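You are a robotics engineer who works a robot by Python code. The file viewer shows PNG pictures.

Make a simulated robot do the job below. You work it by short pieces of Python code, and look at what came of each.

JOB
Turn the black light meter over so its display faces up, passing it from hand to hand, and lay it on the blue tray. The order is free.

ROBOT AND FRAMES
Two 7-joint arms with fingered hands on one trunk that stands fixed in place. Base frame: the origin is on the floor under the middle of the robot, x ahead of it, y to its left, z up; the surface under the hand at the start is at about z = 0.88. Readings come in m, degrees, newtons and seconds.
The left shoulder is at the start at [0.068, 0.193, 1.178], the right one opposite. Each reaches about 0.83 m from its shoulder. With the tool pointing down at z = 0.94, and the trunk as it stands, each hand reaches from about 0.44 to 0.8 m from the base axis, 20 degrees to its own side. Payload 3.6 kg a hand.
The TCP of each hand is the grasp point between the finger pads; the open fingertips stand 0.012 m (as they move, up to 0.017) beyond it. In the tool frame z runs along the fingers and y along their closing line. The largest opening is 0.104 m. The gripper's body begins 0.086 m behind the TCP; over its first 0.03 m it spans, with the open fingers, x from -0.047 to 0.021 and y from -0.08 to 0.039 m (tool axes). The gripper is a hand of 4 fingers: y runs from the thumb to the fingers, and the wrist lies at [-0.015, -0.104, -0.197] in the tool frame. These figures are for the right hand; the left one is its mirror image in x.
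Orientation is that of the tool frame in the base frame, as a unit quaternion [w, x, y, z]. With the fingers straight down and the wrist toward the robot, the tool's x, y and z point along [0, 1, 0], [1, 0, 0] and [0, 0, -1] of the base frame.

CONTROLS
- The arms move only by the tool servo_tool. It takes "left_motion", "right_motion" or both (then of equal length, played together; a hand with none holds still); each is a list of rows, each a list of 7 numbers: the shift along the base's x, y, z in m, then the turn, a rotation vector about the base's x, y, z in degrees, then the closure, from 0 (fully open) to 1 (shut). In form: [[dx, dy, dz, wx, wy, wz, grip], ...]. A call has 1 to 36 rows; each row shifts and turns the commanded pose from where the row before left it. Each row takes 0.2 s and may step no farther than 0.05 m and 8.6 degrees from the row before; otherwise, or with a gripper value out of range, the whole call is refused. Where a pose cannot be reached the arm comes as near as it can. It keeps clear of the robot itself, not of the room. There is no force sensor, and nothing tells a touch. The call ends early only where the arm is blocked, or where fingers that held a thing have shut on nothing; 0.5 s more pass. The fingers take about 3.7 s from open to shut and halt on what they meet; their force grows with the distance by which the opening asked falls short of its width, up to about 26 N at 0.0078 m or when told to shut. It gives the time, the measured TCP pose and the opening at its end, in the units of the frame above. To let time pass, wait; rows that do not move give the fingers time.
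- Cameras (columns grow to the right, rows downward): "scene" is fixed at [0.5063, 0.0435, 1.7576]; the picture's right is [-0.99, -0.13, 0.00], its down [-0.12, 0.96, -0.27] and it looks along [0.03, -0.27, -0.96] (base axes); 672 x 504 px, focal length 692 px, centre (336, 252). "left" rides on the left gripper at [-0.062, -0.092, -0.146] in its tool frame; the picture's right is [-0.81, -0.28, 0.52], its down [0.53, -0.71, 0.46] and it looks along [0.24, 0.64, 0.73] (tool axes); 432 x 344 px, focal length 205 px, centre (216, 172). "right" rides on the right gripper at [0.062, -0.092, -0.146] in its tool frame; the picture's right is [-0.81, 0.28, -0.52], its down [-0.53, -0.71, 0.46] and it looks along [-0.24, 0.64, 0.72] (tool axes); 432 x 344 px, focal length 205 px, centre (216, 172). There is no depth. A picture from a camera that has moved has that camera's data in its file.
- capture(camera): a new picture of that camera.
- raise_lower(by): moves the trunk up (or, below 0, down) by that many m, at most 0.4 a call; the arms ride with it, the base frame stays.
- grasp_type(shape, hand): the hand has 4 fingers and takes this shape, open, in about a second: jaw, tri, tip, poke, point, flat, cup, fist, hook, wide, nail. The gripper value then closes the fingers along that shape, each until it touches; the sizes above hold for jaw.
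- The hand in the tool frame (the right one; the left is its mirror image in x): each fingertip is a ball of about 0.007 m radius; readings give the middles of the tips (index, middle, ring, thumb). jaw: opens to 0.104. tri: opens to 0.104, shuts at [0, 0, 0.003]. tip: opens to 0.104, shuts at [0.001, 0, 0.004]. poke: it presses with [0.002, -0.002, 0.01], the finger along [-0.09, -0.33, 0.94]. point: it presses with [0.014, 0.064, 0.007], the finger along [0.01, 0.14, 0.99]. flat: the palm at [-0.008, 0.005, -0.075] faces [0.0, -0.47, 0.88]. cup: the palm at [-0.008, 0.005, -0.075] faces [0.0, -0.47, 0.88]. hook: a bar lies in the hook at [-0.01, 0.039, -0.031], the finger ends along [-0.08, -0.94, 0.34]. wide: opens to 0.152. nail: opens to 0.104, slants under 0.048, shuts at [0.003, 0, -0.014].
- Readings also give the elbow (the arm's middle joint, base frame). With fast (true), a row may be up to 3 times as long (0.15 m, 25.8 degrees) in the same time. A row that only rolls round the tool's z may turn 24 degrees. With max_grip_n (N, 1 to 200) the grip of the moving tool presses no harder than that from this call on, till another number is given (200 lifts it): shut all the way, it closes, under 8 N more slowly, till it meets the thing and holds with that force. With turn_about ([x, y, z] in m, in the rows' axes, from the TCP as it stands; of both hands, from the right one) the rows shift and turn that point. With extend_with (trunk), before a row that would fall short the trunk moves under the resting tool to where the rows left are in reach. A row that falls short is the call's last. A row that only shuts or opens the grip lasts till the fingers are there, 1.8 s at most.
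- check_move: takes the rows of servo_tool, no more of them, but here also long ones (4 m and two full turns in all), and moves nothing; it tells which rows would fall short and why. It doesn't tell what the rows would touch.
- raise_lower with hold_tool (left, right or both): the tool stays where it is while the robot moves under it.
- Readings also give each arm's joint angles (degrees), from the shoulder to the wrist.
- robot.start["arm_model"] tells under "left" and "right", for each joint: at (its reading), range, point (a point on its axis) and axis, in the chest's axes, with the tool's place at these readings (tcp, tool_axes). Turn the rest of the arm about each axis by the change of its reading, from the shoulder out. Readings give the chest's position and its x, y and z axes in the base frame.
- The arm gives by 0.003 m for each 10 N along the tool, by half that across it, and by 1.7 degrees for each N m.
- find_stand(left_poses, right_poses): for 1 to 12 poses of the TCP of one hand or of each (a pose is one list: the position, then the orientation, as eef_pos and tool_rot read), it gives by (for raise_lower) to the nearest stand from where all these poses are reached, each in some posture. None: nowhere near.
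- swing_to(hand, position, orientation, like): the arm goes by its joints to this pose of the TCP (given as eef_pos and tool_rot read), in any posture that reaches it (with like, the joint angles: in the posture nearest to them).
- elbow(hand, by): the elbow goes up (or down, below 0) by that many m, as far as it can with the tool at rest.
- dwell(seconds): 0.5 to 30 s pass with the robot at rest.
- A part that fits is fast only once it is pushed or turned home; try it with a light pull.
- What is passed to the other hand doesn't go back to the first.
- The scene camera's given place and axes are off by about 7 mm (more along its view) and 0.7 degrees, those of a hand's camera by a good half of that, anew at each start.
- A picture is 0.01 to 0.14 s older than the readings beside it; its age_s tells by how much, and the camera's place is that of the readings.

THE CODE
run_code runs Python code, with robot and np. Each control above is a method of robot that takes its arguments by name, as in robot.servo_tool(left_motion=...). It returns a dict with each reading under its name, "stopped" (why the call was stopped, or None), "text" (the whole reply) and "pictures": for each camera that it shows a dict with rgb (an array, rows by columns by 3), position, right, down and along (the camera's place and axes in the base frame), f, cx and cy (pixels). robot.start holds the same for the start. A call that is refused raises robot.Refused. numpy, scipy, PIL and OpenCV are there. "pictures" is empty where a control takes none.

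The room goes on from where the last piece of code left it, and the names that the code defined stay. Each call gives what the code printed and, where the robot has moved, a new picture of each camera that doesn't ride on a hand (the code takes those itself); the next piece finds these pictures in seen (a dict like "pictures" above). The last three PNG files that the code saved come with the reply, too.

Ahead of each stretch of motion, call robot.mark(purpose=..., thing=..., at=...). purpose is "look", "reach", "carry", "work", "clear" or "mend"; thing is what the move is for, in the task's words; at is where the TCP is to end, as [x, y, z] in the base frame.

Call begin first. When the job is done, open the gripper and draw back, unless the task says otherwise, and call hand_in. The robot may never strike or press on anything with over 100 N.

Request:
begin()

```text
The code runs in /workdir/runs/start0.
time_s: 0.0
left_eef_pos: [0.576, 0.0752, 1.1639]
left_tool_rot: [0.0, 0.706, 0.708, 0.001]
left_opening: 0.1037
left_shape: jaw
left_fingertips: [[-0.0066, 0.0575, 0.0033], [0.0106, 0.0593, 0.0038], [0.0277, 0.0601, 0.0002], [-0.0001, -0.059, 0.0026]]
left_joint angles: [115.5, 23.0, -52.1, 92.9, 53.8, -108.4, 51.8]
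left_elbow: [0.3638, 0.2937, 1.1905]
right_eef_pos: [0.4698, -0.263, 1.1761]
right_tool_rot: [0.0, 0.707, 0.707, 0.001]
right_opening: 0.104
right_shape: jaw
right_fingertips: [[0.0062, 0.0586, 0.0034], [-0.0116, 0.0593, 0.0042], [-0.0291, 0.0586, -0.0009], [0.0001, -0.0593, 0.0017]]
right_joint angles: [7.4, 117.9, 44.8, 116.8, 96.9, -70.0, 47.6]
right_elbow: [0.1433, -0.4611, 1.3246]
trunk travel left (down, up): [-0.411, 0.125]
chest position: [0.0505, 0.0001, 1.1879]
chest axes: [[0.8885, 0.0, -0.4589], [0.0, 1.0, 0.0], [0.4589, 0.0, 0.8885]]
at 0 s; pictures: scene
```

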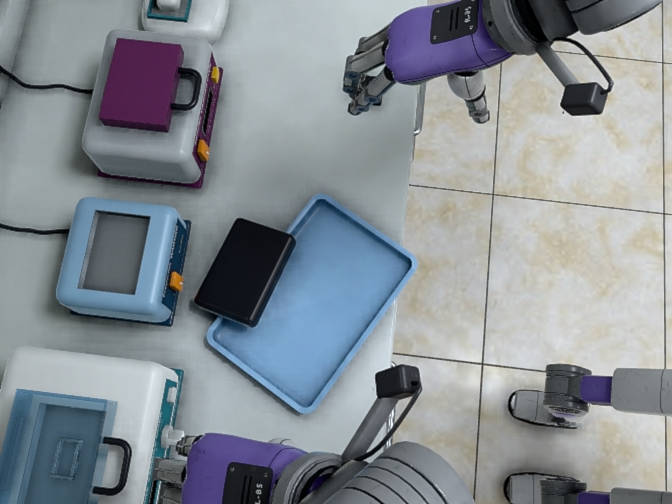

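```python
from PIL import Image
import json
s=robot.start
print({k:(v if k not in('pictures','text') else None) for k,v in s.items()})
def save(p,name,scale=1,crop=None):
    im=Image.fromarray(np.asarray(p['rgb']).astype(np.uint8))
    if crop: im=im.crop(crop)
    if scale!=1: im=im.resize((int(im.width*scale),int(im.height*scale)),Image.BICUBIC)
    im.save(name)
P0=s['pictures']['scene']
print({k:v for k,v in P0.items() if k!='rgb'})
save(P0,'s.png',4,(170,170,440,430))
L0=robot.capture(camera='left')['pictures']['left'];R0=robot.capture(camera='right')['pictures']['right']
save(L0,'l.png',2);save(R0,'r.png',2)
for p in (L0,R0): print({k:v for k,v in p.items() if k!='rgb'})
```

```text
{'stopped': None, 'text': None, 'time_s': 0.0, 'left_eef_pos': [0.576, 0.0752, 1.1639], 'left_tool_rot': [0.0, 0.706, 0.708, 0.001], 'left_opening': 0.1037, 'left_shape': 'jaw', 'left_fingertips': [[-0.0066, 0.0575, 0.0033], [0.0106, 0.0593, 0.0038], [0.0277, 0.0601, 0.0002], [-0.0001, -0.059, 0.0026]], 'left_joint angles': [115.5, 23.0, -52.1, 92.9, 53.8, -108.4, 51.8], 'left_elbow': [0.3638, 0.2937, 1.1905], 'right_eef_pos': [0.4698, -0.263, 1.1761], 'right_tool_rot': [0.0, 0.707, 0.707, 0.001], 'right_opening': 0.104, 'right_shape': 'jaw', 'right_fingertips': [[0.0062, 0.0586, 0.0034], [-0.0116, 0.0593, 0.0042], [-0.0291, 0.0586, -0.0009], [0.0001, -0.0593, 0.0017]], 'right_joint angles': [7.4, 117.9, 44.8, 116.8, 96.9, -70.0, 47.6], 'right_elbow': [0.1433, -0.4611, 1.3246], 'trunk travel left (down, up)': [-0.411, 0.125], 'chest position': [0.0505, 0.0001, 1.1879], 'chest axes': [[0.8885, 0.0, -0.4589], [0.0, 1.0, 0.0], [0.4589, 0.0, 0.8885]], 'pictures': None, 'arm_model': {'left': {'at': [115.53, 23.02, -52.07, 92.92, 53.78, -108.4, 51.79], 'range': [[-66.0, 170.0], [-23.0, 147.0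], [-147.0, 147.0], [2.0, 144.0], [-164.0, 164.0], [-115.0, 115.0], [-172.0, 172.0]], 'point': [[0.02, 0.1246, 0.0], [0.02, 0.1926, 0.0], [0.0977, 0.2292, 0.0371], [0.2795, 0.2934, 0.1438], [0.301, 0.2351, 0.2178], [0.2953, 0.0892, 0.3483], [0.3449, 0.0892, 0.3245]], 'axis': [[0.0, -1.0, 0.0], [-0.4311, 0.0, 0.9023], [-0.8305, -0.391, -0.3967], [0.5569, -0.5658, -0.6081], [0.0291, 0.745, -0.6665], [-0.3407, -0.6194, -0.7073], [-0.9009, -0.0002, 0.4341]], 'slides': [False, False, False, False, False, False, False], 'tcp': [0.4786, 0.0742, 0.2209], 'tool_axes': [[-0.0007, 1.0, -0.001], [0.8889, 0.0011, 0.4582], [0.4582, -0.0005, -0.8889]]}, 'right': {'at': [7.43, 117.94, 44.78, 116.84, 96.93, -69.95, 47.57], 'range': [[-66.0, 170.0], [-23.0, 147.0], [-147.0, 147.0], [2.0, 144.0], [-164.0, 164.0], [-115.0, 115.0], [-172.0, 172.0]], 'point': [[0.02, -0.1246, 0.0], [0.02, -0.1926, 0.0], [0.0143, -0.2753, 0.0435], [0.0193, -0.4586, 0.1656], [0.0797, -0.4134, 0.226], [0.194, -0.2776, 0.3088], [0.2435, -0.2776, 0.285]], 'axis': [[0.0, -1.0, 0.0], [-0.9916, 0.0, -0.1293], [-0.0606, -0.8834, 0.4646], [-0.7796, 0.3326, 0.5307], [0.5836, 0.6933, 0.4227], [0.3198, -0.6748, 0.6651], [0.9012, 0.0, -0.4334]], 'slides': [False, False, False, False, False, False, False], 'tcp': [0.3773, -0.2626, 0.1815], 'tool_axes': [[0.0, 1.0, 0.0001], [0.8885, -0.0001, 0.459], [0.459, 0.0001, -0.8885]]}}}
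{'position': array([0.5063, 0.0435, 1.7576]), 'right': array([-0.992 , -0.1265,  0.    ]), 'down': array([-0.1219,  0.9558, -0.2676]), 'along': array([ 0.0339, -0.2655, -0.9635]), 'f': 692.4, 'cx': 336.0, 'cy': 252.0, 'age_s': 0.131}
{'position': array([0.4858, 0.0109, 1.3108]), 'right': array([-0.2749, -0.8107, -0.517 ]), 'down': array([-0.7147,  0.532 , -0.4541]), 'along': array([ 0.6431,  0.2446, -0.7256]), 'f': 204.8, 'cx': 216.0, 'cy': 172.0, 'age_s': 0.122}
{'position': array([ 0.377 , -0.2002,  1.3223]), 'right': array([ 0.274 , -0.8104,  0.5179]), 'down': array([-0.713 , -0.5325, -0.4562]), 'along': array([ 0.6454, -0.2442, -0.7237]), 'f': 204.8, 'cx': 216.0, 'cy': 172.0, 'age_s': 0.122}
at 0 s; pictures: s.png, l.png, r.png
```

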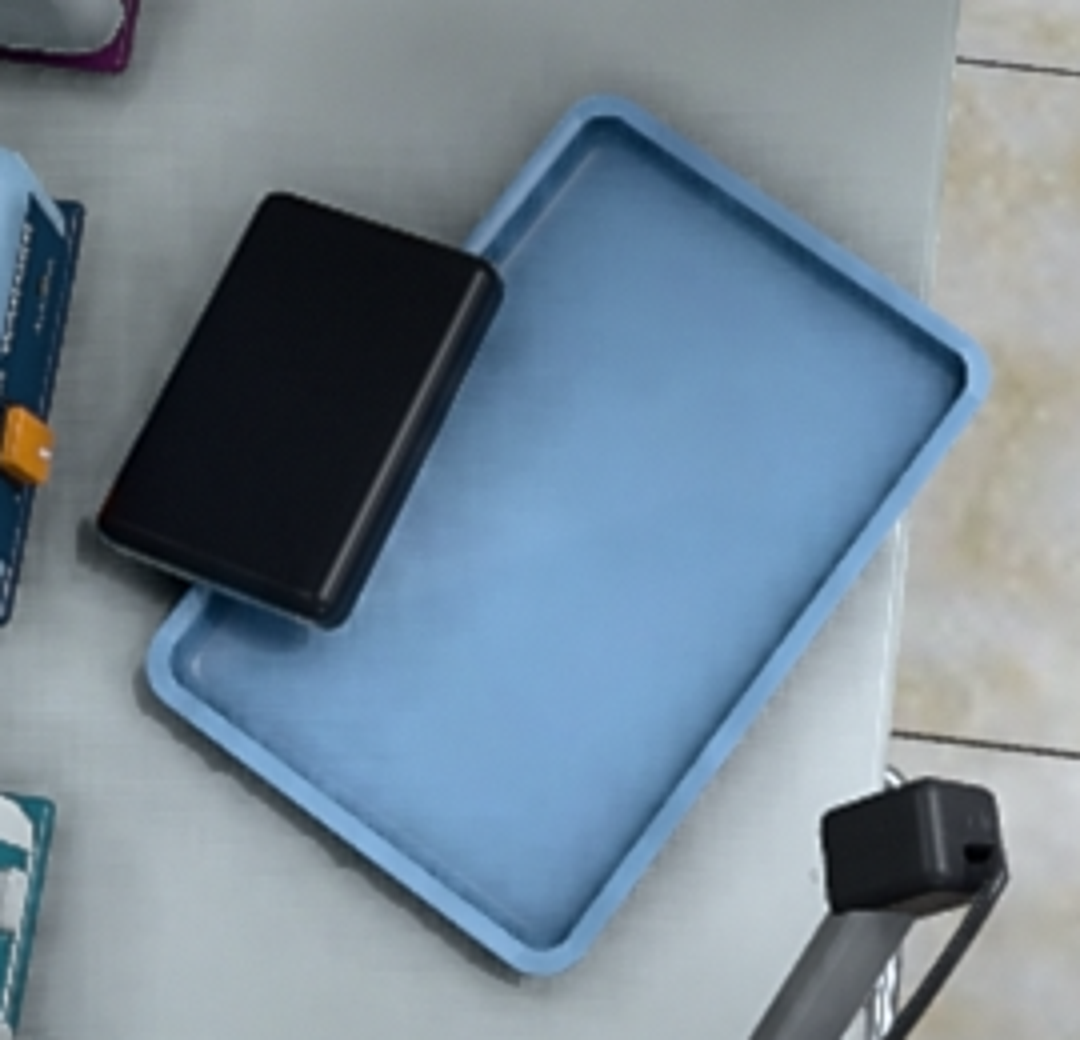

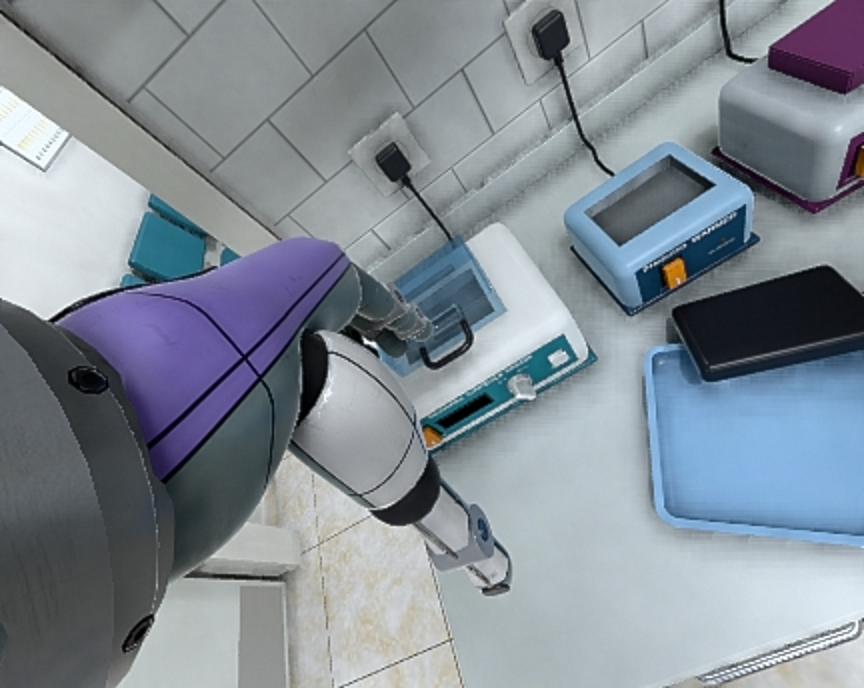

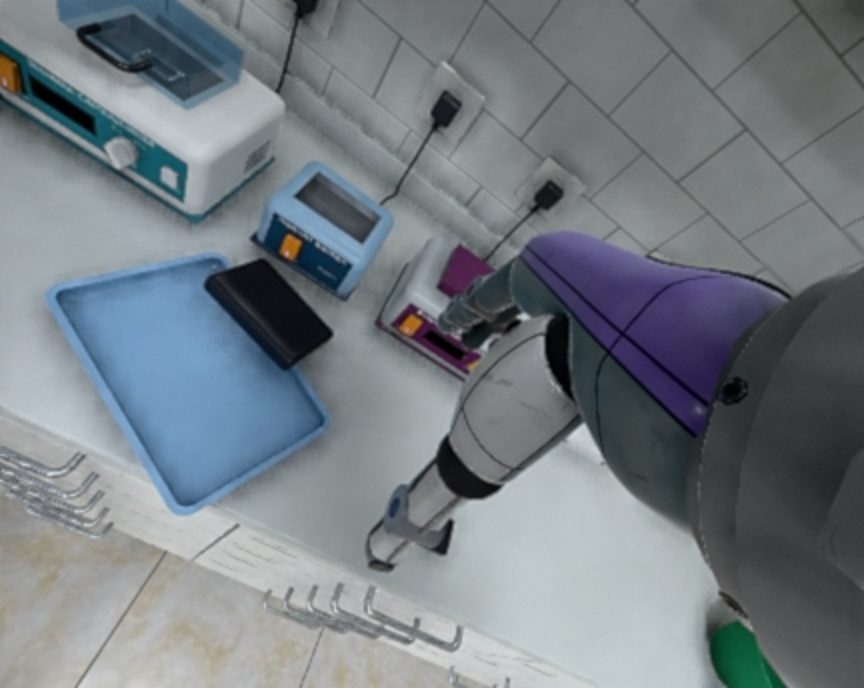

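```python
def saveg(p,name,scale,crop,g=0.55):
    a=np.asarray(p['rgb']).astype(float)/255
    im=Image.fromarray((a**g*255).astype(np.uint8)).crop(crop)
    im=im.resize((im.width*scale,im.height*scale),Image.BICUBIC); im.save(name)
saveg(P0,'s.png',8,(180,205,310,340))
saveg(L0,'l.png',8,(315,115,432,215))
saveg(R0,'r.png',10,(85,115,185,205))
```

```text
at 0 s; pictures: s.png, l.png, r.png
```

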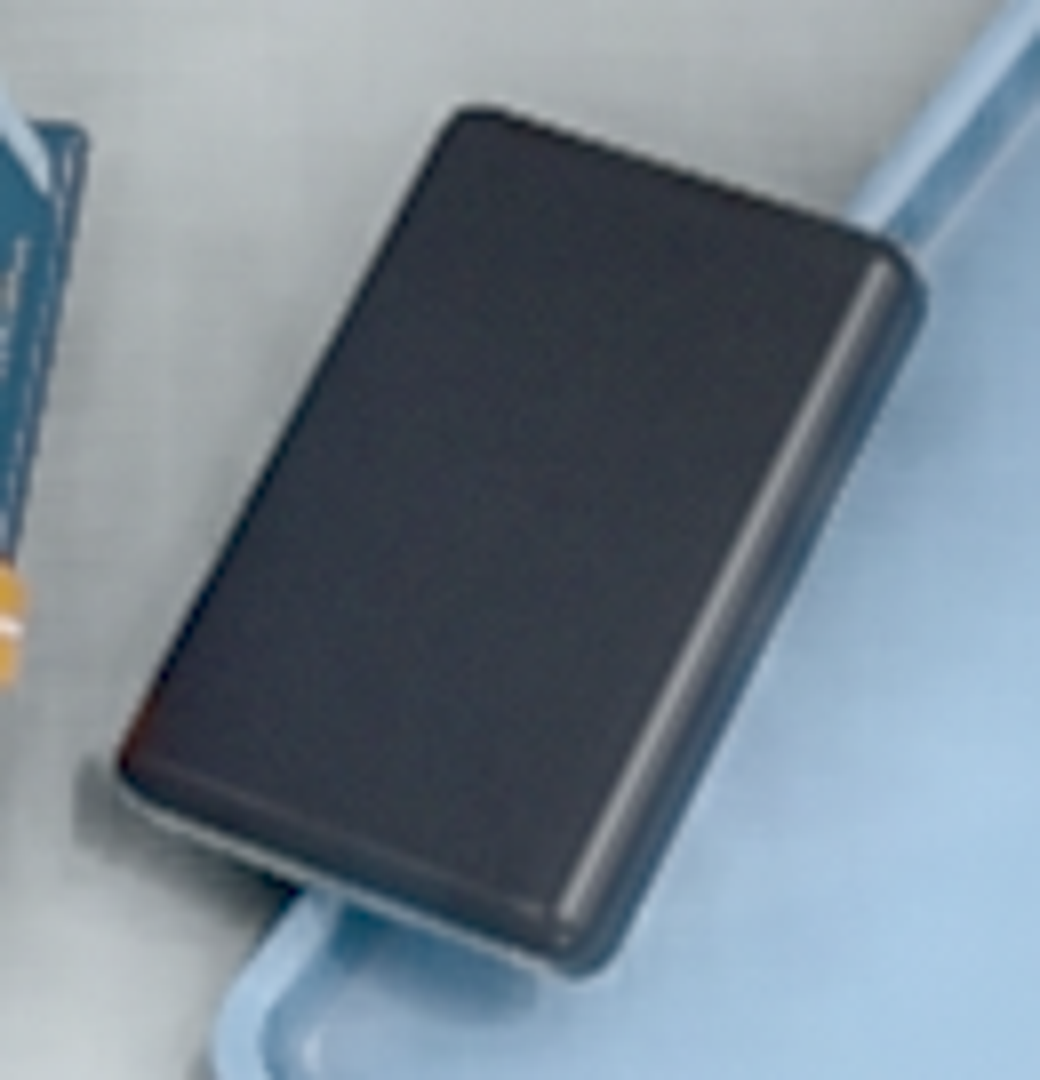

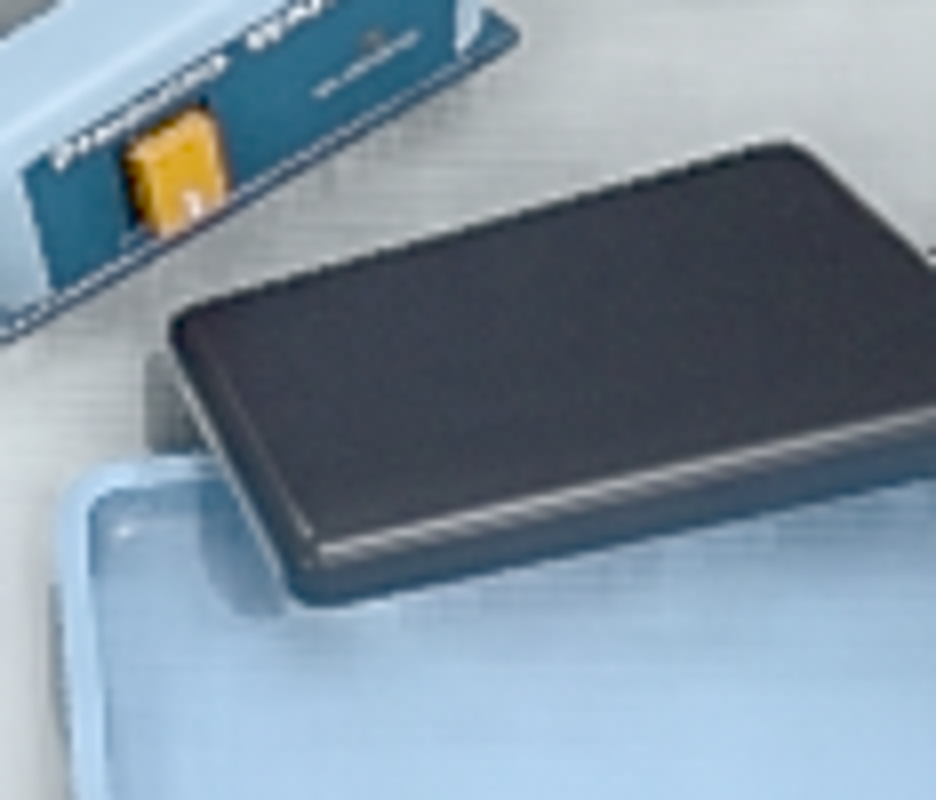

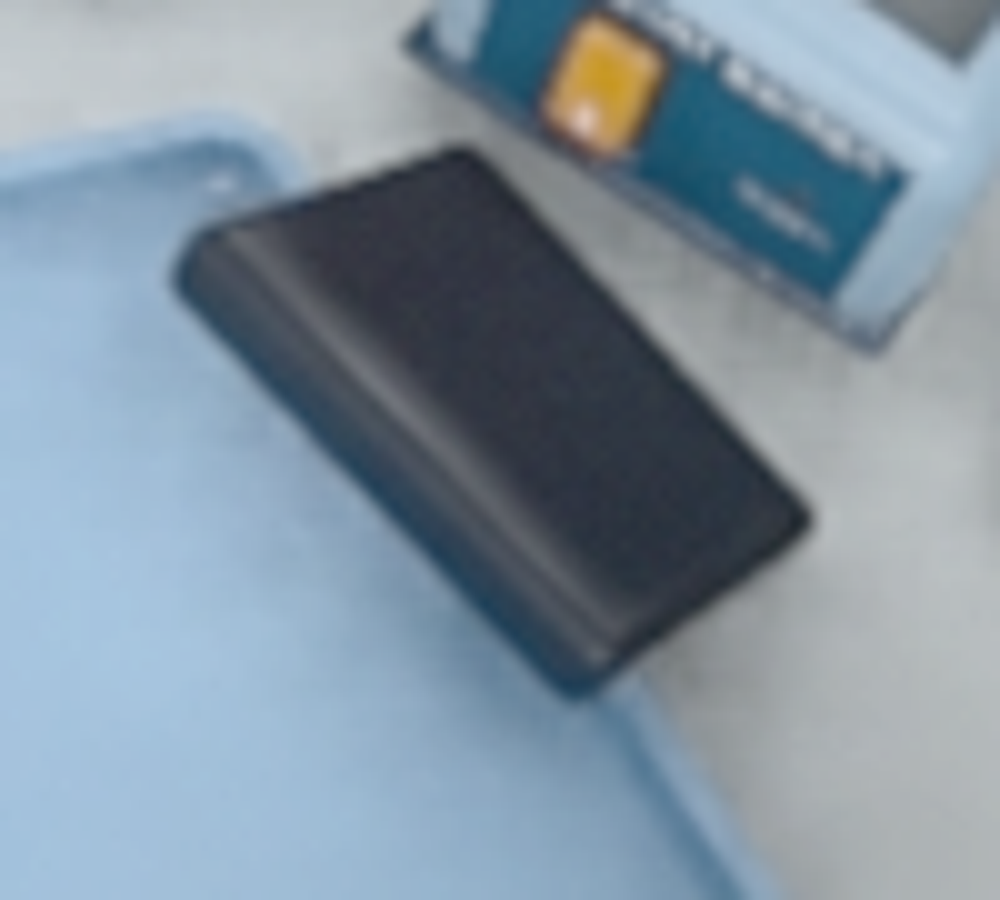

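```python
from scipy.spatial.transform import Rotation as Rot
np.set_printoptions(precision=4,suppress=True,linewidth=160)
def ray(p,u,v):
    d=np.array(p['along'])+np.array(p['right'])*(u-p['cx'])/p['f']+np.array(p['down'])*(v-p['cy'])/p['f']
    return np.array(p['position'],float),d/np.linalg.norm(d)
def proj(p,X):
    X=np.atleast_2d(X)-np.array(p['position']); z=X@np.array(p['along'])
    return np.stack([p['cx']+p['f']*(X@np.array(p['right']))/z,p['cy']+p['f']*(X@np.array(p['down']))/z],-1)
def tri(obs):
    A=np.zeros((3,3));b=np.zeros(3)
    for p,u,v in obs:
        o,d=ray(p,u,v);M=np.eye(3)-np.outer(d,d);A+=M;b+=M@o
    X=np.linalg.solve(A,b)
    return X,[np.round(proj(p,X)[0]-(u,v),1) for p,u,v in obs]
def onz(p,u,v,z):
    o,d=ray(p,u,v);return o+d*(z-o[2])/d[2]
S=lambda u,v:(P0,180+u/8,205+v/8)
L=lambda u,v:(L0,315+u/8,115+v/8)
R=lambda u,v:(R0,85+u/10,115+v/10)
for n,o in dict(A=[S(468,92),L(795,135),R(820,520)],B=[S(895,240),R(605,665)],C=[S(565,935),L(318,555),R(215,225)],D=[S(110,775),L(165,315),R(465,140)],
   Cb=[S(595,990),L(300,612),R(165,280)],Bb=[S(940,300),R(575,705)],
   trayFarL=[(P0,170+155/4,170+670/4),L(75,475),R(230,115)],
   trayFarR=[(P0,170+600/4,170+100/4),(R0,330/2,425/2)],
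   trayNearR=[(P0,170+985/4,170+365/4),(R0,180/2,513/2)],
   trayNearL=[(P0,170+545/4,170+970/4),(R0,48/2,290/2),(L0,657/2,522/2)],
   warmerR=[S(88,125),L(520,38),R(878,355)],
   warmerL=[(P0,171.5,326),(L0,629/2,316/2),R(400,45)],
   ).items(): print(n,*tri(o))
```

```text
A [ 0.6675 -0.2182  0.9125] [array([-1.3,  1.5]), array([ 1.7, -1.4]), array([-0.5,  0.5])]
B [ 0.5917 -0.1962  0.9401] [array([0.1, 0.2]), array([ 0.1, -0. ])]
C [ 0.6266 -0.0831  0.9422] [array([-1.5, -0.5]), array([ 0.7, -2.2]), array([-2.7,  0.9])]
D [ 0.7037 -0.1015  0.9162] [array([-1.3,  0.7]), array([ 1.1, -1. ]), array([-1. ,  0.3])]
Cb [ 0.6241 -0.0779  0.9211] [array([-1.9,  0.1]), array([ 1.3, -1.5]), array([-2.1,  0.6])]
Bb [ 0.5861 -0.1936  0.9265] [array([-0.8, -1.6]), array([-1.2,  0.1])]
trayFarL [ 0.6785 -0.0613  0.9125] [array([-1.4,  0.3]), array([1.2, 0.1]), array([-0.5, -0.2])]
trayFarR [ 0.5667 -0.264   0.9112] [array([-0.2, -0.6]), array([-0.4,  0. ])]
trayNearR [ 0.4356 -0.1883  0.9217] [array([-0.6, -0.6]), array([-0.8,  0.4])]
trayNearL [0.5483 0.0149 0.9058] [array([-2. ,  2.6]), array([-3.5,  0.4]), array([ 3. , -2.6])]
warmerR [ 0.7298 -0.2088  0.9008] [array([-1. ,  1.3]), array([ 1.1, -1.5]), array([-0.7,  0.6])]
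warmerL [ 0.7299 -0.0711  0.9007] [array([-1.7,  0.2]), array([ 1.2, -1. ]), array([-1.4,  0.2])]
at 0 s; pictures: none, as the robot has not moved
```

```python
from PIL import ImageDraw
def q2R(q): return Rot.from_quat([q[1],q[2],q[3],q[0]]).as_matrix()
def R2q(M):
    q=Rot.from_matrix(M).as_quat(); return [float(q[3]),float(q[0]),float(q[1]),float(q[2])]
def tips(r,h): return np.array(r[h+'_eef_pos'])+np.array(r[h+'_fingertips'])@q2R(r[h+'_tool_rot']).T
def show(p,name,scale,crop=None,pts=None,lines=None,g=0.7):
    a=np.asarray(p['rgb']).astype(float)/255
    im=Image.fromarray((a**g*255).astype(np.uint8))
    if crop is None: crop=(0,0,im.width,im.height)
    im=im.crop(crop); im=im.resize((int(im.width*scale),int(im.height*scale)),Image.BICUBIC)
    d=ImageDraw.Draw(im)
    T=lambda X:(proj(p,X)-crop[:2])*scale
    if pts is not None:
        for u,v in T(pts): d.ellipse([u-3,v-3,u+3,v+3],outline='red')
    for ln in (lines or []):
        d.line([tuple(x) for x in T(ln)],fill='yellow')
    im.save(name)
show(P0,'s.png',6,(330,20,510,140),pts=tips(s,'right'))
show(L0,'l.png',4,(170,0,432,344),pts=tips(s,'left'))
show(R0,'r.png',4,(0,0,290,344),pts=tips(s,'right'))
```

```text
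at 0 s; pictures: s.png, l.png, r.png
```

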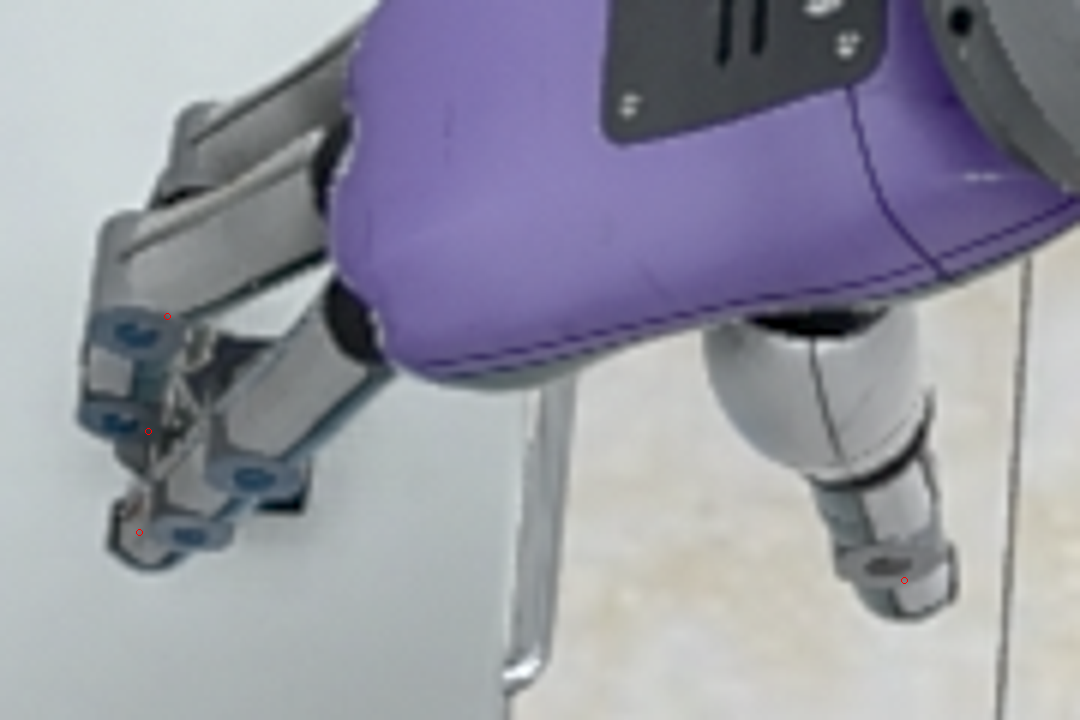

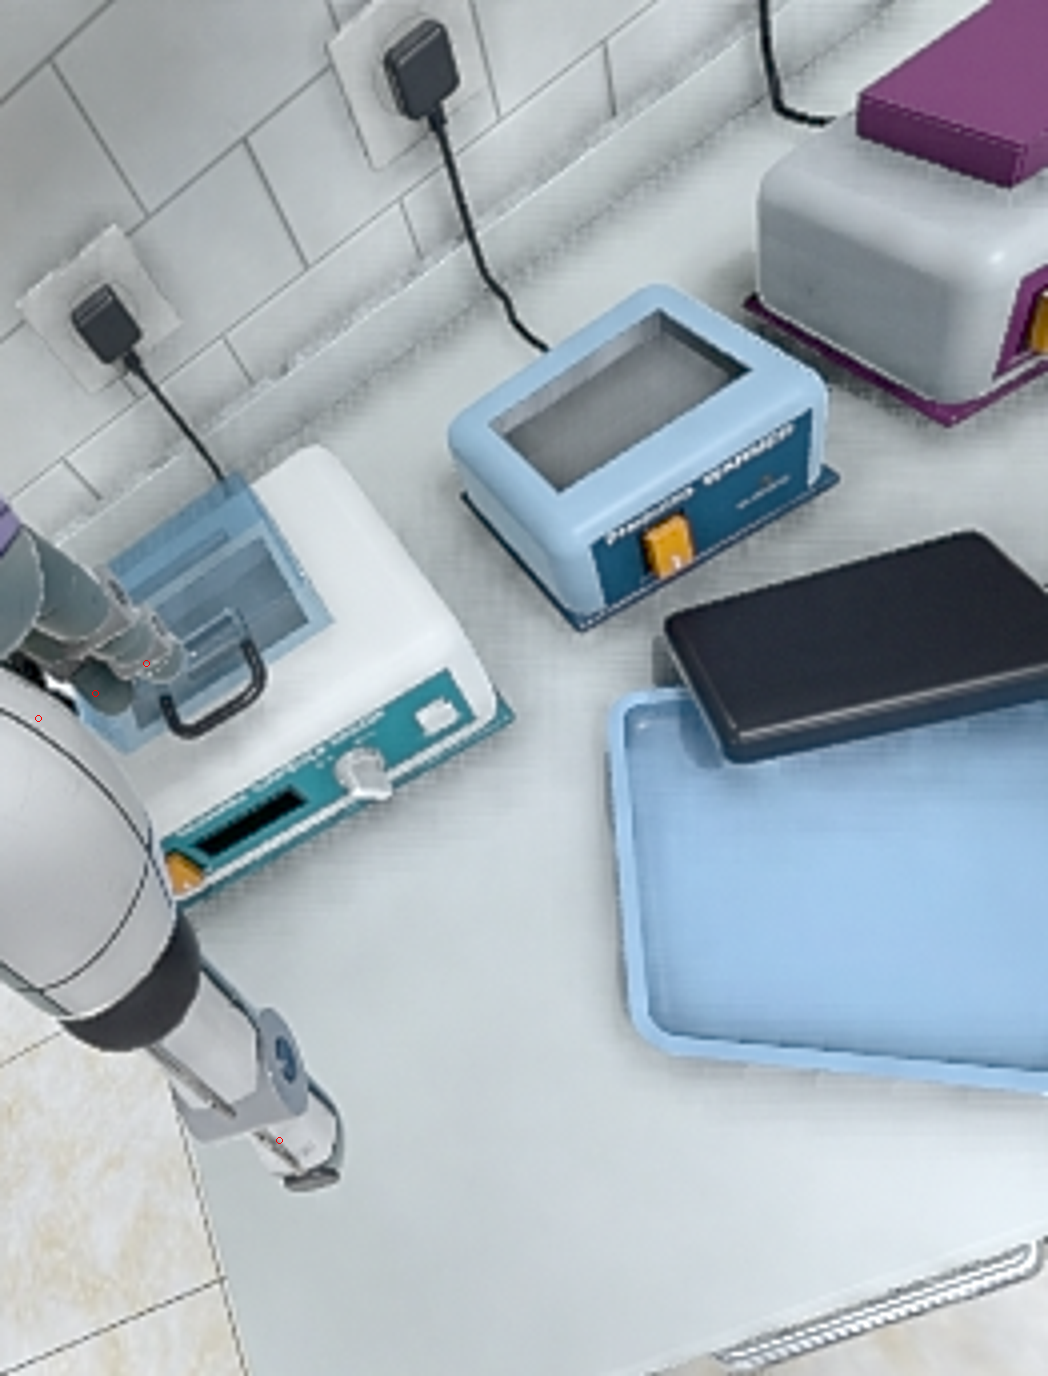

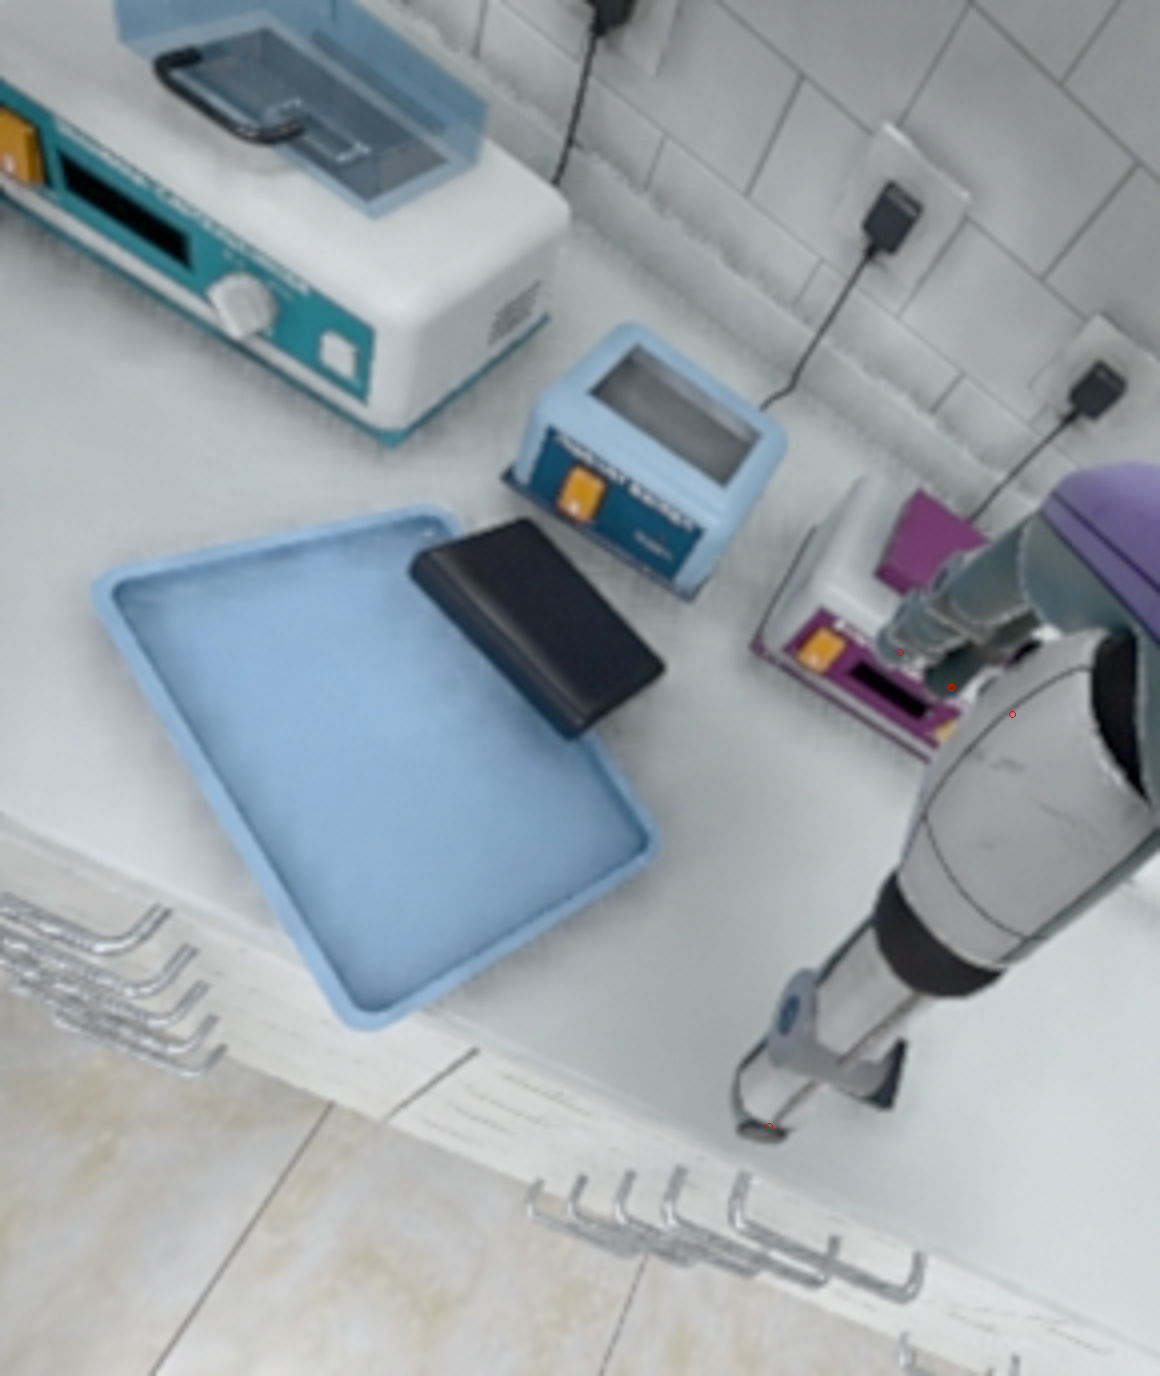

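```python
show(P0,'s.png',5,(40,170,260,400))
show(P0,'s2.png',5,(60,0,260,200))
show(R0,'r.png',8,(80,30,250,180))
```

```text
at 0 s; pictures: s.png, s2.png, r.png
```

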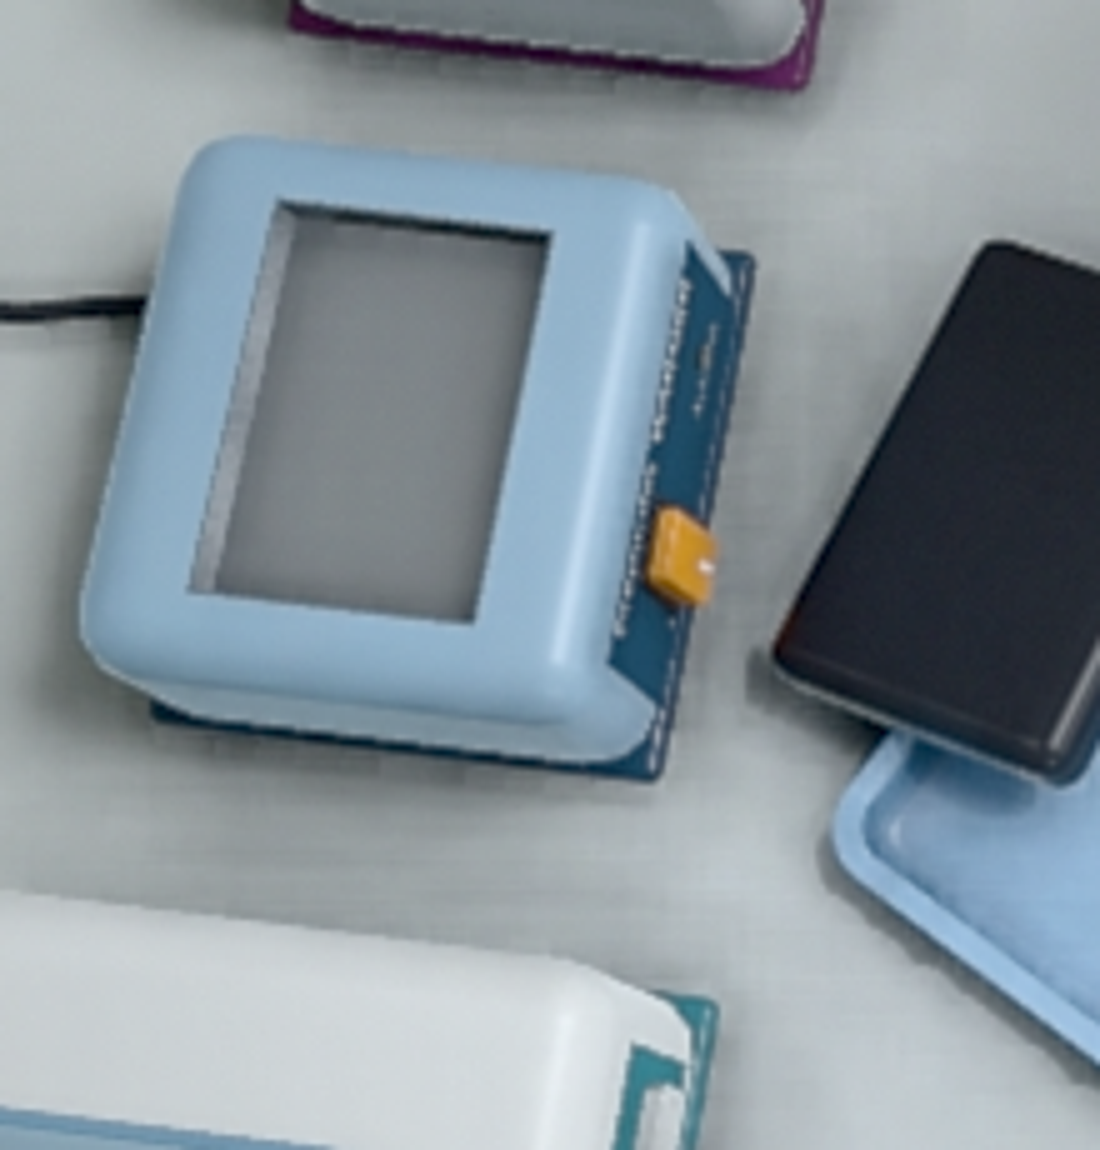

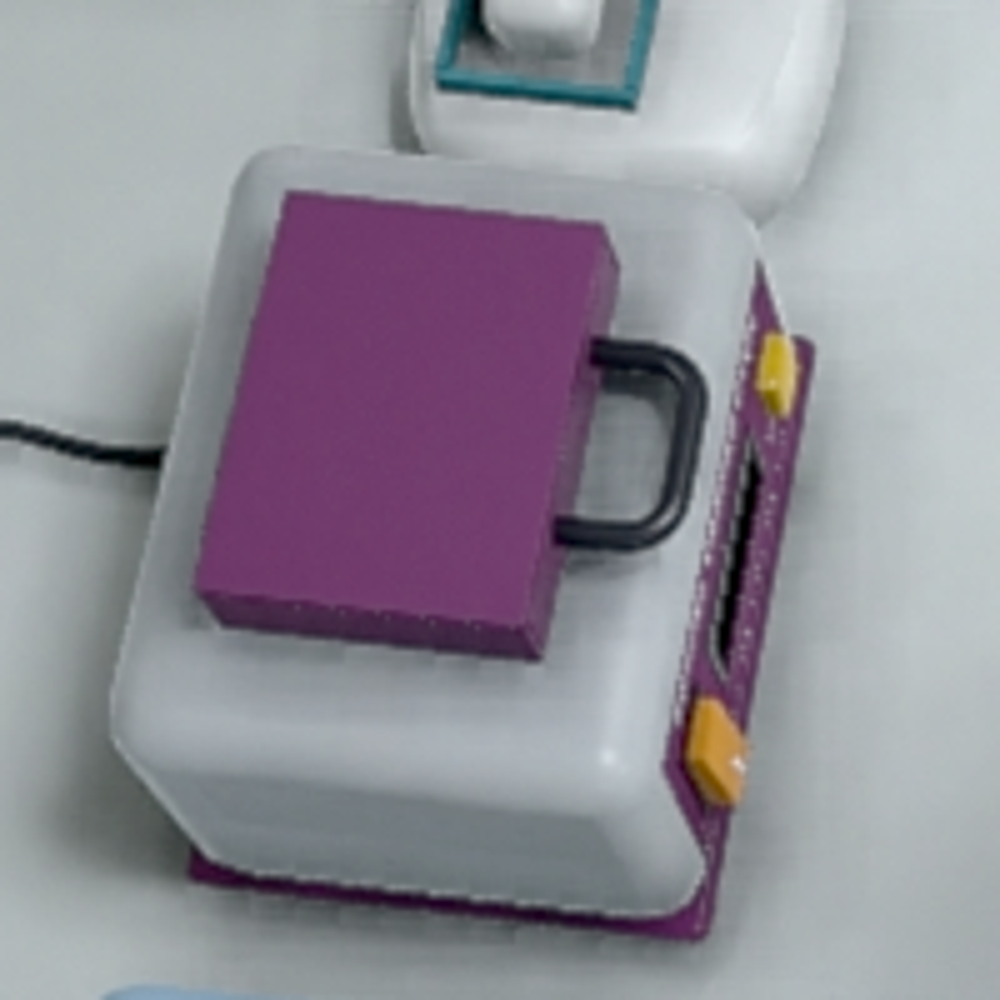

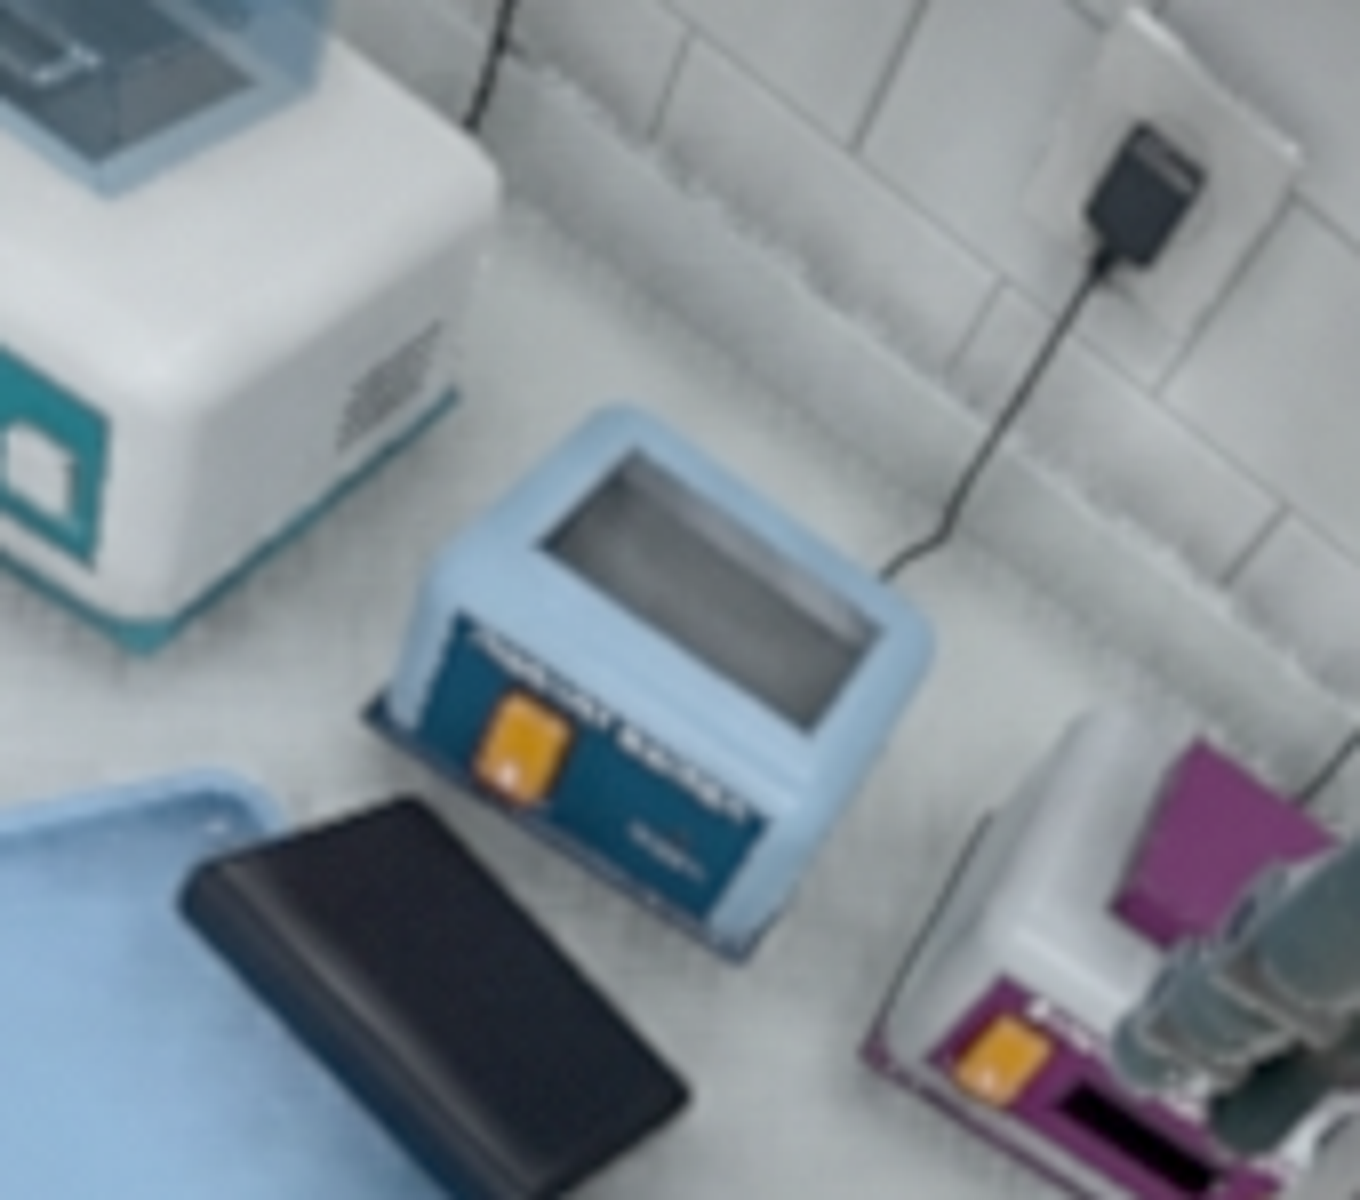

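```python
from scipy.optimize import least_squares
from scipy.spatial import ConvexHull
from scipy import ndimage as ndi
import cv2
S1=lambda u,v:('S',P0,40+u/5,170+v/5)
S2=lambda u,v:('S',P0,60+u/5,v/5)
L1=lambda u,v:('L',L0,170+u/4,v/4)
L8=lambda u,v:('L',L0,315+u/8,115+v/8)
R1=lambda u,v:('R',R0,80+u/8,30+v/8)
R4=lambda u,v:('R',R0,u/4,v/4)
F={
'w_farR':[S1(278,200),L1(660,308),R1(888,630)],
'w_nearR':[S1(553,233),L1(752,370),R1(812,738)],
'w_nearL':[S1(474,623),L1(558,492),R1(535,546)],
'w_farL':[S1(189,590),L1(490,424),R1(636,447)],
'w_dot':[S1(706,567),L8(196,205),R1(510,772)],
'w_panTL':[S1(610,661),L8(20,172),R1(459,610)],
'w_panTR':[S1(689,241),L1(811,408),R1(770,822)],
'p_lidFL':[S2(194,588),L1(858,94),R1(1200,735)],
'p_lidNLb':[S2(541,660),L1(1010,187),R1(1110,908)],
'p_panTL':[S2(667,765),L1(1021,280),R1(1003,976)],
'c_panTR':[S1(633,1043),L1(447,668),R1(110,420)],
'tile1':[L1(417,260),R1(648,143)],
'tile2':[L1(401,201),R1(692,35)],
'plate':[L1(326,40),R1(1133,8)],
}
def corr(p,x):
    M=np.array([p['right'],p['down'],p['along']],float).T
    U,_,Vt=np.linalg.svd(M);M=U@Vt
    M2=M@Rot.from_rotvec(np.radians(x[3:6])).as_matrix()
    q=dict(p);q['position']=np.array(p['position'])+M@x[:3]*1e-3
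    q['right'],q['down'],q['along']=M2.T
    return q
for k,o in F.items(): print(k,*tri([x[1:] for x in o]))
```

```text
w_farR [ 0.8277 -0.1887  0.9702] [array([-0.7, -0. ]), array([ 0.5, -0.9]), array([-0.7,  0.3])]
w_nearR [ 0.7605 -0.188   0.9714] [array([-1.1,  0.3]), array([ 0.9, -1.5]), array([-1. ,  0.5])]
w_nearL [ 0.7607 -0.0926  0.9713] [array([-1.7, -0. ]), array([ 1.2, -1.1]), array([-1.5,  0.2])]
w_farL [ 0.8279 -0.0926  0.9697] [array([-1. , -0.3]), array([ 0.5, -1. ]), array([-1.1,  0.3])]
w_dot [ 0.72   -0.1207  0.9279] [array([-0.9,  0.4]), array([ 0.7, -1.4]), array([-1.2,  0.5])]
w_panTL [ 0.7298 -0.0885  0.9629] [array([-1.7,  0.6]), array([ 1.3, -1.4]), array([-1.4,  0.3])]
w_panTR [ 0.73   -0.1921  0.9633] [array([-1. ,  0.7]), array([ 1.1, -1.1]), array([-0.6,  0.3])]
p_lidFL [ 0.835  -0.2922  1.0054] [array([-0.8,  0.4]), array([ 0.8, -1.3]), array([-0.6,  0.4])]
p_lidNLb [ 0.7549 -0.2911  0.989 ] [array([-1. ,  0.6]), array([ 1.1, -2.1]), array([-0.9,  0.7])]
p_panTL [ 0.7255 -0.275   0.9689] [array([-1.4,  1.4]), array([ 1.9, -1.6]), array([-0.4,  0.5])]
c_panTR [ 0.7042 -0.0023  0.9758] [array([-1.5,  0.1]), array([ 1. , -0.9]), array([-1.6,  0.1])]
tile1 [ 0.8011 -0.0779  1.0857] [array([2.2, 5.7]), array([ 3., -4.])]
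tile2 [ 0.7982 -0.0791  1.1154] [array([2. , 5.2]), array([ 2.6, -3.7])]
plate [ 1.045  -0.1417  1.0913] [array([ 0. , -0.1]), array([-0.,  0.])]
at 0 s; pictures: none, as the robot has not moved
```

```python
F.pop('tile1');F.pop('tile2')
def edgepts(p,seed,thr=75,excl=None):
    a=np.asarray(p['rgb']).astype(float); g=a.mean(2)
    lab,_=ndi.label(ndi.binary_opening(g<thr,iterations=1)); m=ndi.binary_fill_holes(ndi.binary_closing(lab==lab[seed[1],seed[0]],iterations=2))
    c=max(cv2.findContours(m.astype(np.uint8),cv2.RETR_EXTERNAL,cv2.CHAIN_APPROX_NONE)[0],key=len)[:,0,:].astype(float)
    ms=ndi.gaussian_filter(m.astype(float),2); gy,gx=np.gradient(ms)
    out=[];t=np.linspace(-3,4,57)
    for x,y in c[::2]:
        if x<6 or y<6 or x>g.shape[1]-7 or y>g.shape[0]-7: continue
        n=-np.array([gx[int(y),int(x)],gy[int(y),int(x)]]);n/=np.linalg.norm(n)
        pr=ndi.map_coordinates(g,[y+t*n[1],x+t*n[0]],order=3)
        i=np.argmax(np.gradient(pr)); out.append([x+t[i]*n[0]+.5,y+t[i]*n[1]+.5])
    return np.array(out)
gi=np.arange(300)+.5; SPH=np.stack([np.cos(gi*2.39996)*np.sqrt(1-(1-2*gi/300)**2),np.sin(gi*2.39996)*np.sqrt(1-(1-2*gi/300)**2),1-2*gi/300],1)
SG=np.array([[i,j,k] for i in(-1,1) for j in(-1,1) for k in(-1,1)])
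def boxpts(c,M,dim,r): return c+((SG*(np.array(dim)/2-r))[:,None,:]+r*SPH[None]).reshape(-1,3)@M.T
def sil(p,pts,E):
    h=ConvexHull(proj(p,pts)); return (E@h.equations[:,:2].T+h.equations[:,2]).max(1)
EDG=[('S',P0,edgepts(P0,(245,270))),('L',L0,edgepts(L0,(385,160))),('R',R0,edgepts(R0,(135,155),60))]
print([len(e[2]) for e in EDG])
keys=list(F)
X0=np.concatenate([tri([x[1:] for x in F[k]])[0] for k in keys])
Mm0=np.array([[0.296,0.955,0],[0.908,-0.281,-0.31],[-0.296,0.092,-0.95]]).T
Mm0=Rot.from_matrix(Mm0).as_matrix()
tp=tips(s,'right')
KN=[('S',P0,tp[3],(330+912/6,20+582/6),2.0),('S',P0,tp[0],(330+150/6,20+532/6),2.0)]
def unpack(x):
    return dict(S=x[:6],L=x[6:12],R=x[12:18]),x[18:21]*1e-3,Mm0@Rot.from_rotvec(np.radians(x[21:24])).as_matrix(),x[24:27]*1e-3,x[27]*1e-3,x[28:31],x[31:].reshape(-1,3)*1e-3
def res(x):
    C,c,M,dim,r,eb,X=unpack(x);o=[]
    o+=list(C['S']/[4,4,7,.45,.45,.45])+list(C['L']/[2.3,2.3,3,.27,.27,.27])+list(C['R']/[2.3,2.3,3,.27,.27,.27])
    for k,Xi in zip(keys,X):
        for n,p,u,v in F[k]: o+=list((proj(corr(p,C[n]),Xi)[0]-(u,v))/0.4)
    for n,p,Xk,uv,sg in KN: o+=list((proj(corr(p,C[n]),Xk)[0]-uv)/sg)
    D=dict(zip(keys,X))
    zz=[D[k][2] for k in('w_farR','w_nearR','w_nearL','w_farL')];o+=list((zz-np.mean(zz))/1e-4)
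    o.append((D['w_panTL'][2]-D['w_panTR'][2])/1e-4)
    B=boxpts(c,M,dim,r)
    for n,p,E in EDG: o+=list((sil(corr(p,C[n]),B,E)-eb['SLR'.index(n)])/0.6)
    o+=list(eb/0.2)
    return np.array(o)
x0=np.concatenate([np.zeros(18),[644,-149,917],[0,0,0],[124,84,24,5],[0,0,0],X0*1e3])
sol=least_squares(res,x0,loss='soft_l1',f_scale=1.5,diff_step=None)
C,mc,Mm,dim,rr,eb,X=unpack(sol.x)
sd=np.sqrt(np.diag(np.linalg.inv(sol.jac.T@sol.jac)))
print(C,mc,Mm.T,dim,rr,eb,sep='\n');print(sd[18:28]);print('lowest',boxpts(mc,Mm,dim,rr)[:,2].min())
for k,Xi in zip(keys,X):print(k,Xi)
def hull3(p,B):
    h=ConvexHull(proj(p,B));v=list(h.vertices);return B[v+v[:1]]
B=boxpts(mc,Mm,dim,rr)
for n,p,nm,sc,cr in[('S',P0,'s.png',6,(180,205,310,340)),('L',L0,'l.png',6,(315,115,432,215)),('R',R0,'r.png',8,(85,115,185,205))]:
    q=corr(p,C[n]);show(q,nm,sc,cr,lines=[hull3(q,B)])
```

```text
[156, 100, 69]
{'S': array([ 1.1432,  3.1108,  5.6317,  0.3745, -0.2124, -0.5627]), 'L': array([-3.7094, -1.4111,  0.2325,  0.1556,  0.3053,  0.2825]), 'R': array([ 1.0925,  2.0619, -5.7867, -0.0817, -0.2665,  0.0576])}
[ 0.6483 -0.1478  0.9095]
[[ 0.2605  0.9584  0.1164]
 [ 0.9554 -0.2385 -0.174 ]
 [-0.139   0.1566 -0.9778]]
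[0.128  0.0757 0.0246]
7.715007893519216e-09
[ 1.5789 -0.2526 -0.7586]
[3.1517 2.1604 6.5857 1.1263 0.5985 0.3998 2.2708 1.951  1.6734 1.9336]
lowest 0.8834117884629618
w_farR [ 0.8272 -0.1879  0.9712]
w_nearR [ 0.7607 -0.1879  0.9712]
w_nearL [ 0.7594 -0.0927  0.9712]
w_farL [ 0.826  -0.0917  0.9712]
w_dot [ 0.7195 -0.1206  0.928 ]
w_panTL [ 0.7283 -0.089   0.9632]
w_panTR [ 0.7303 -0.1921  0.9632]
p_lidFL [ 0.8361 -0.2922  1.0049]
p_lidNLb [ 0.7569 -0.2926  0.9865]
p_panTL [ 0.7273 -0.2761  0.9662]
c_panTR [ 0.7007 -0.0033  0.98  ]
plate [ 1.0434 -0.1428  1.0933]
at 0 s; pictures: s.png, l.png, r.png
```

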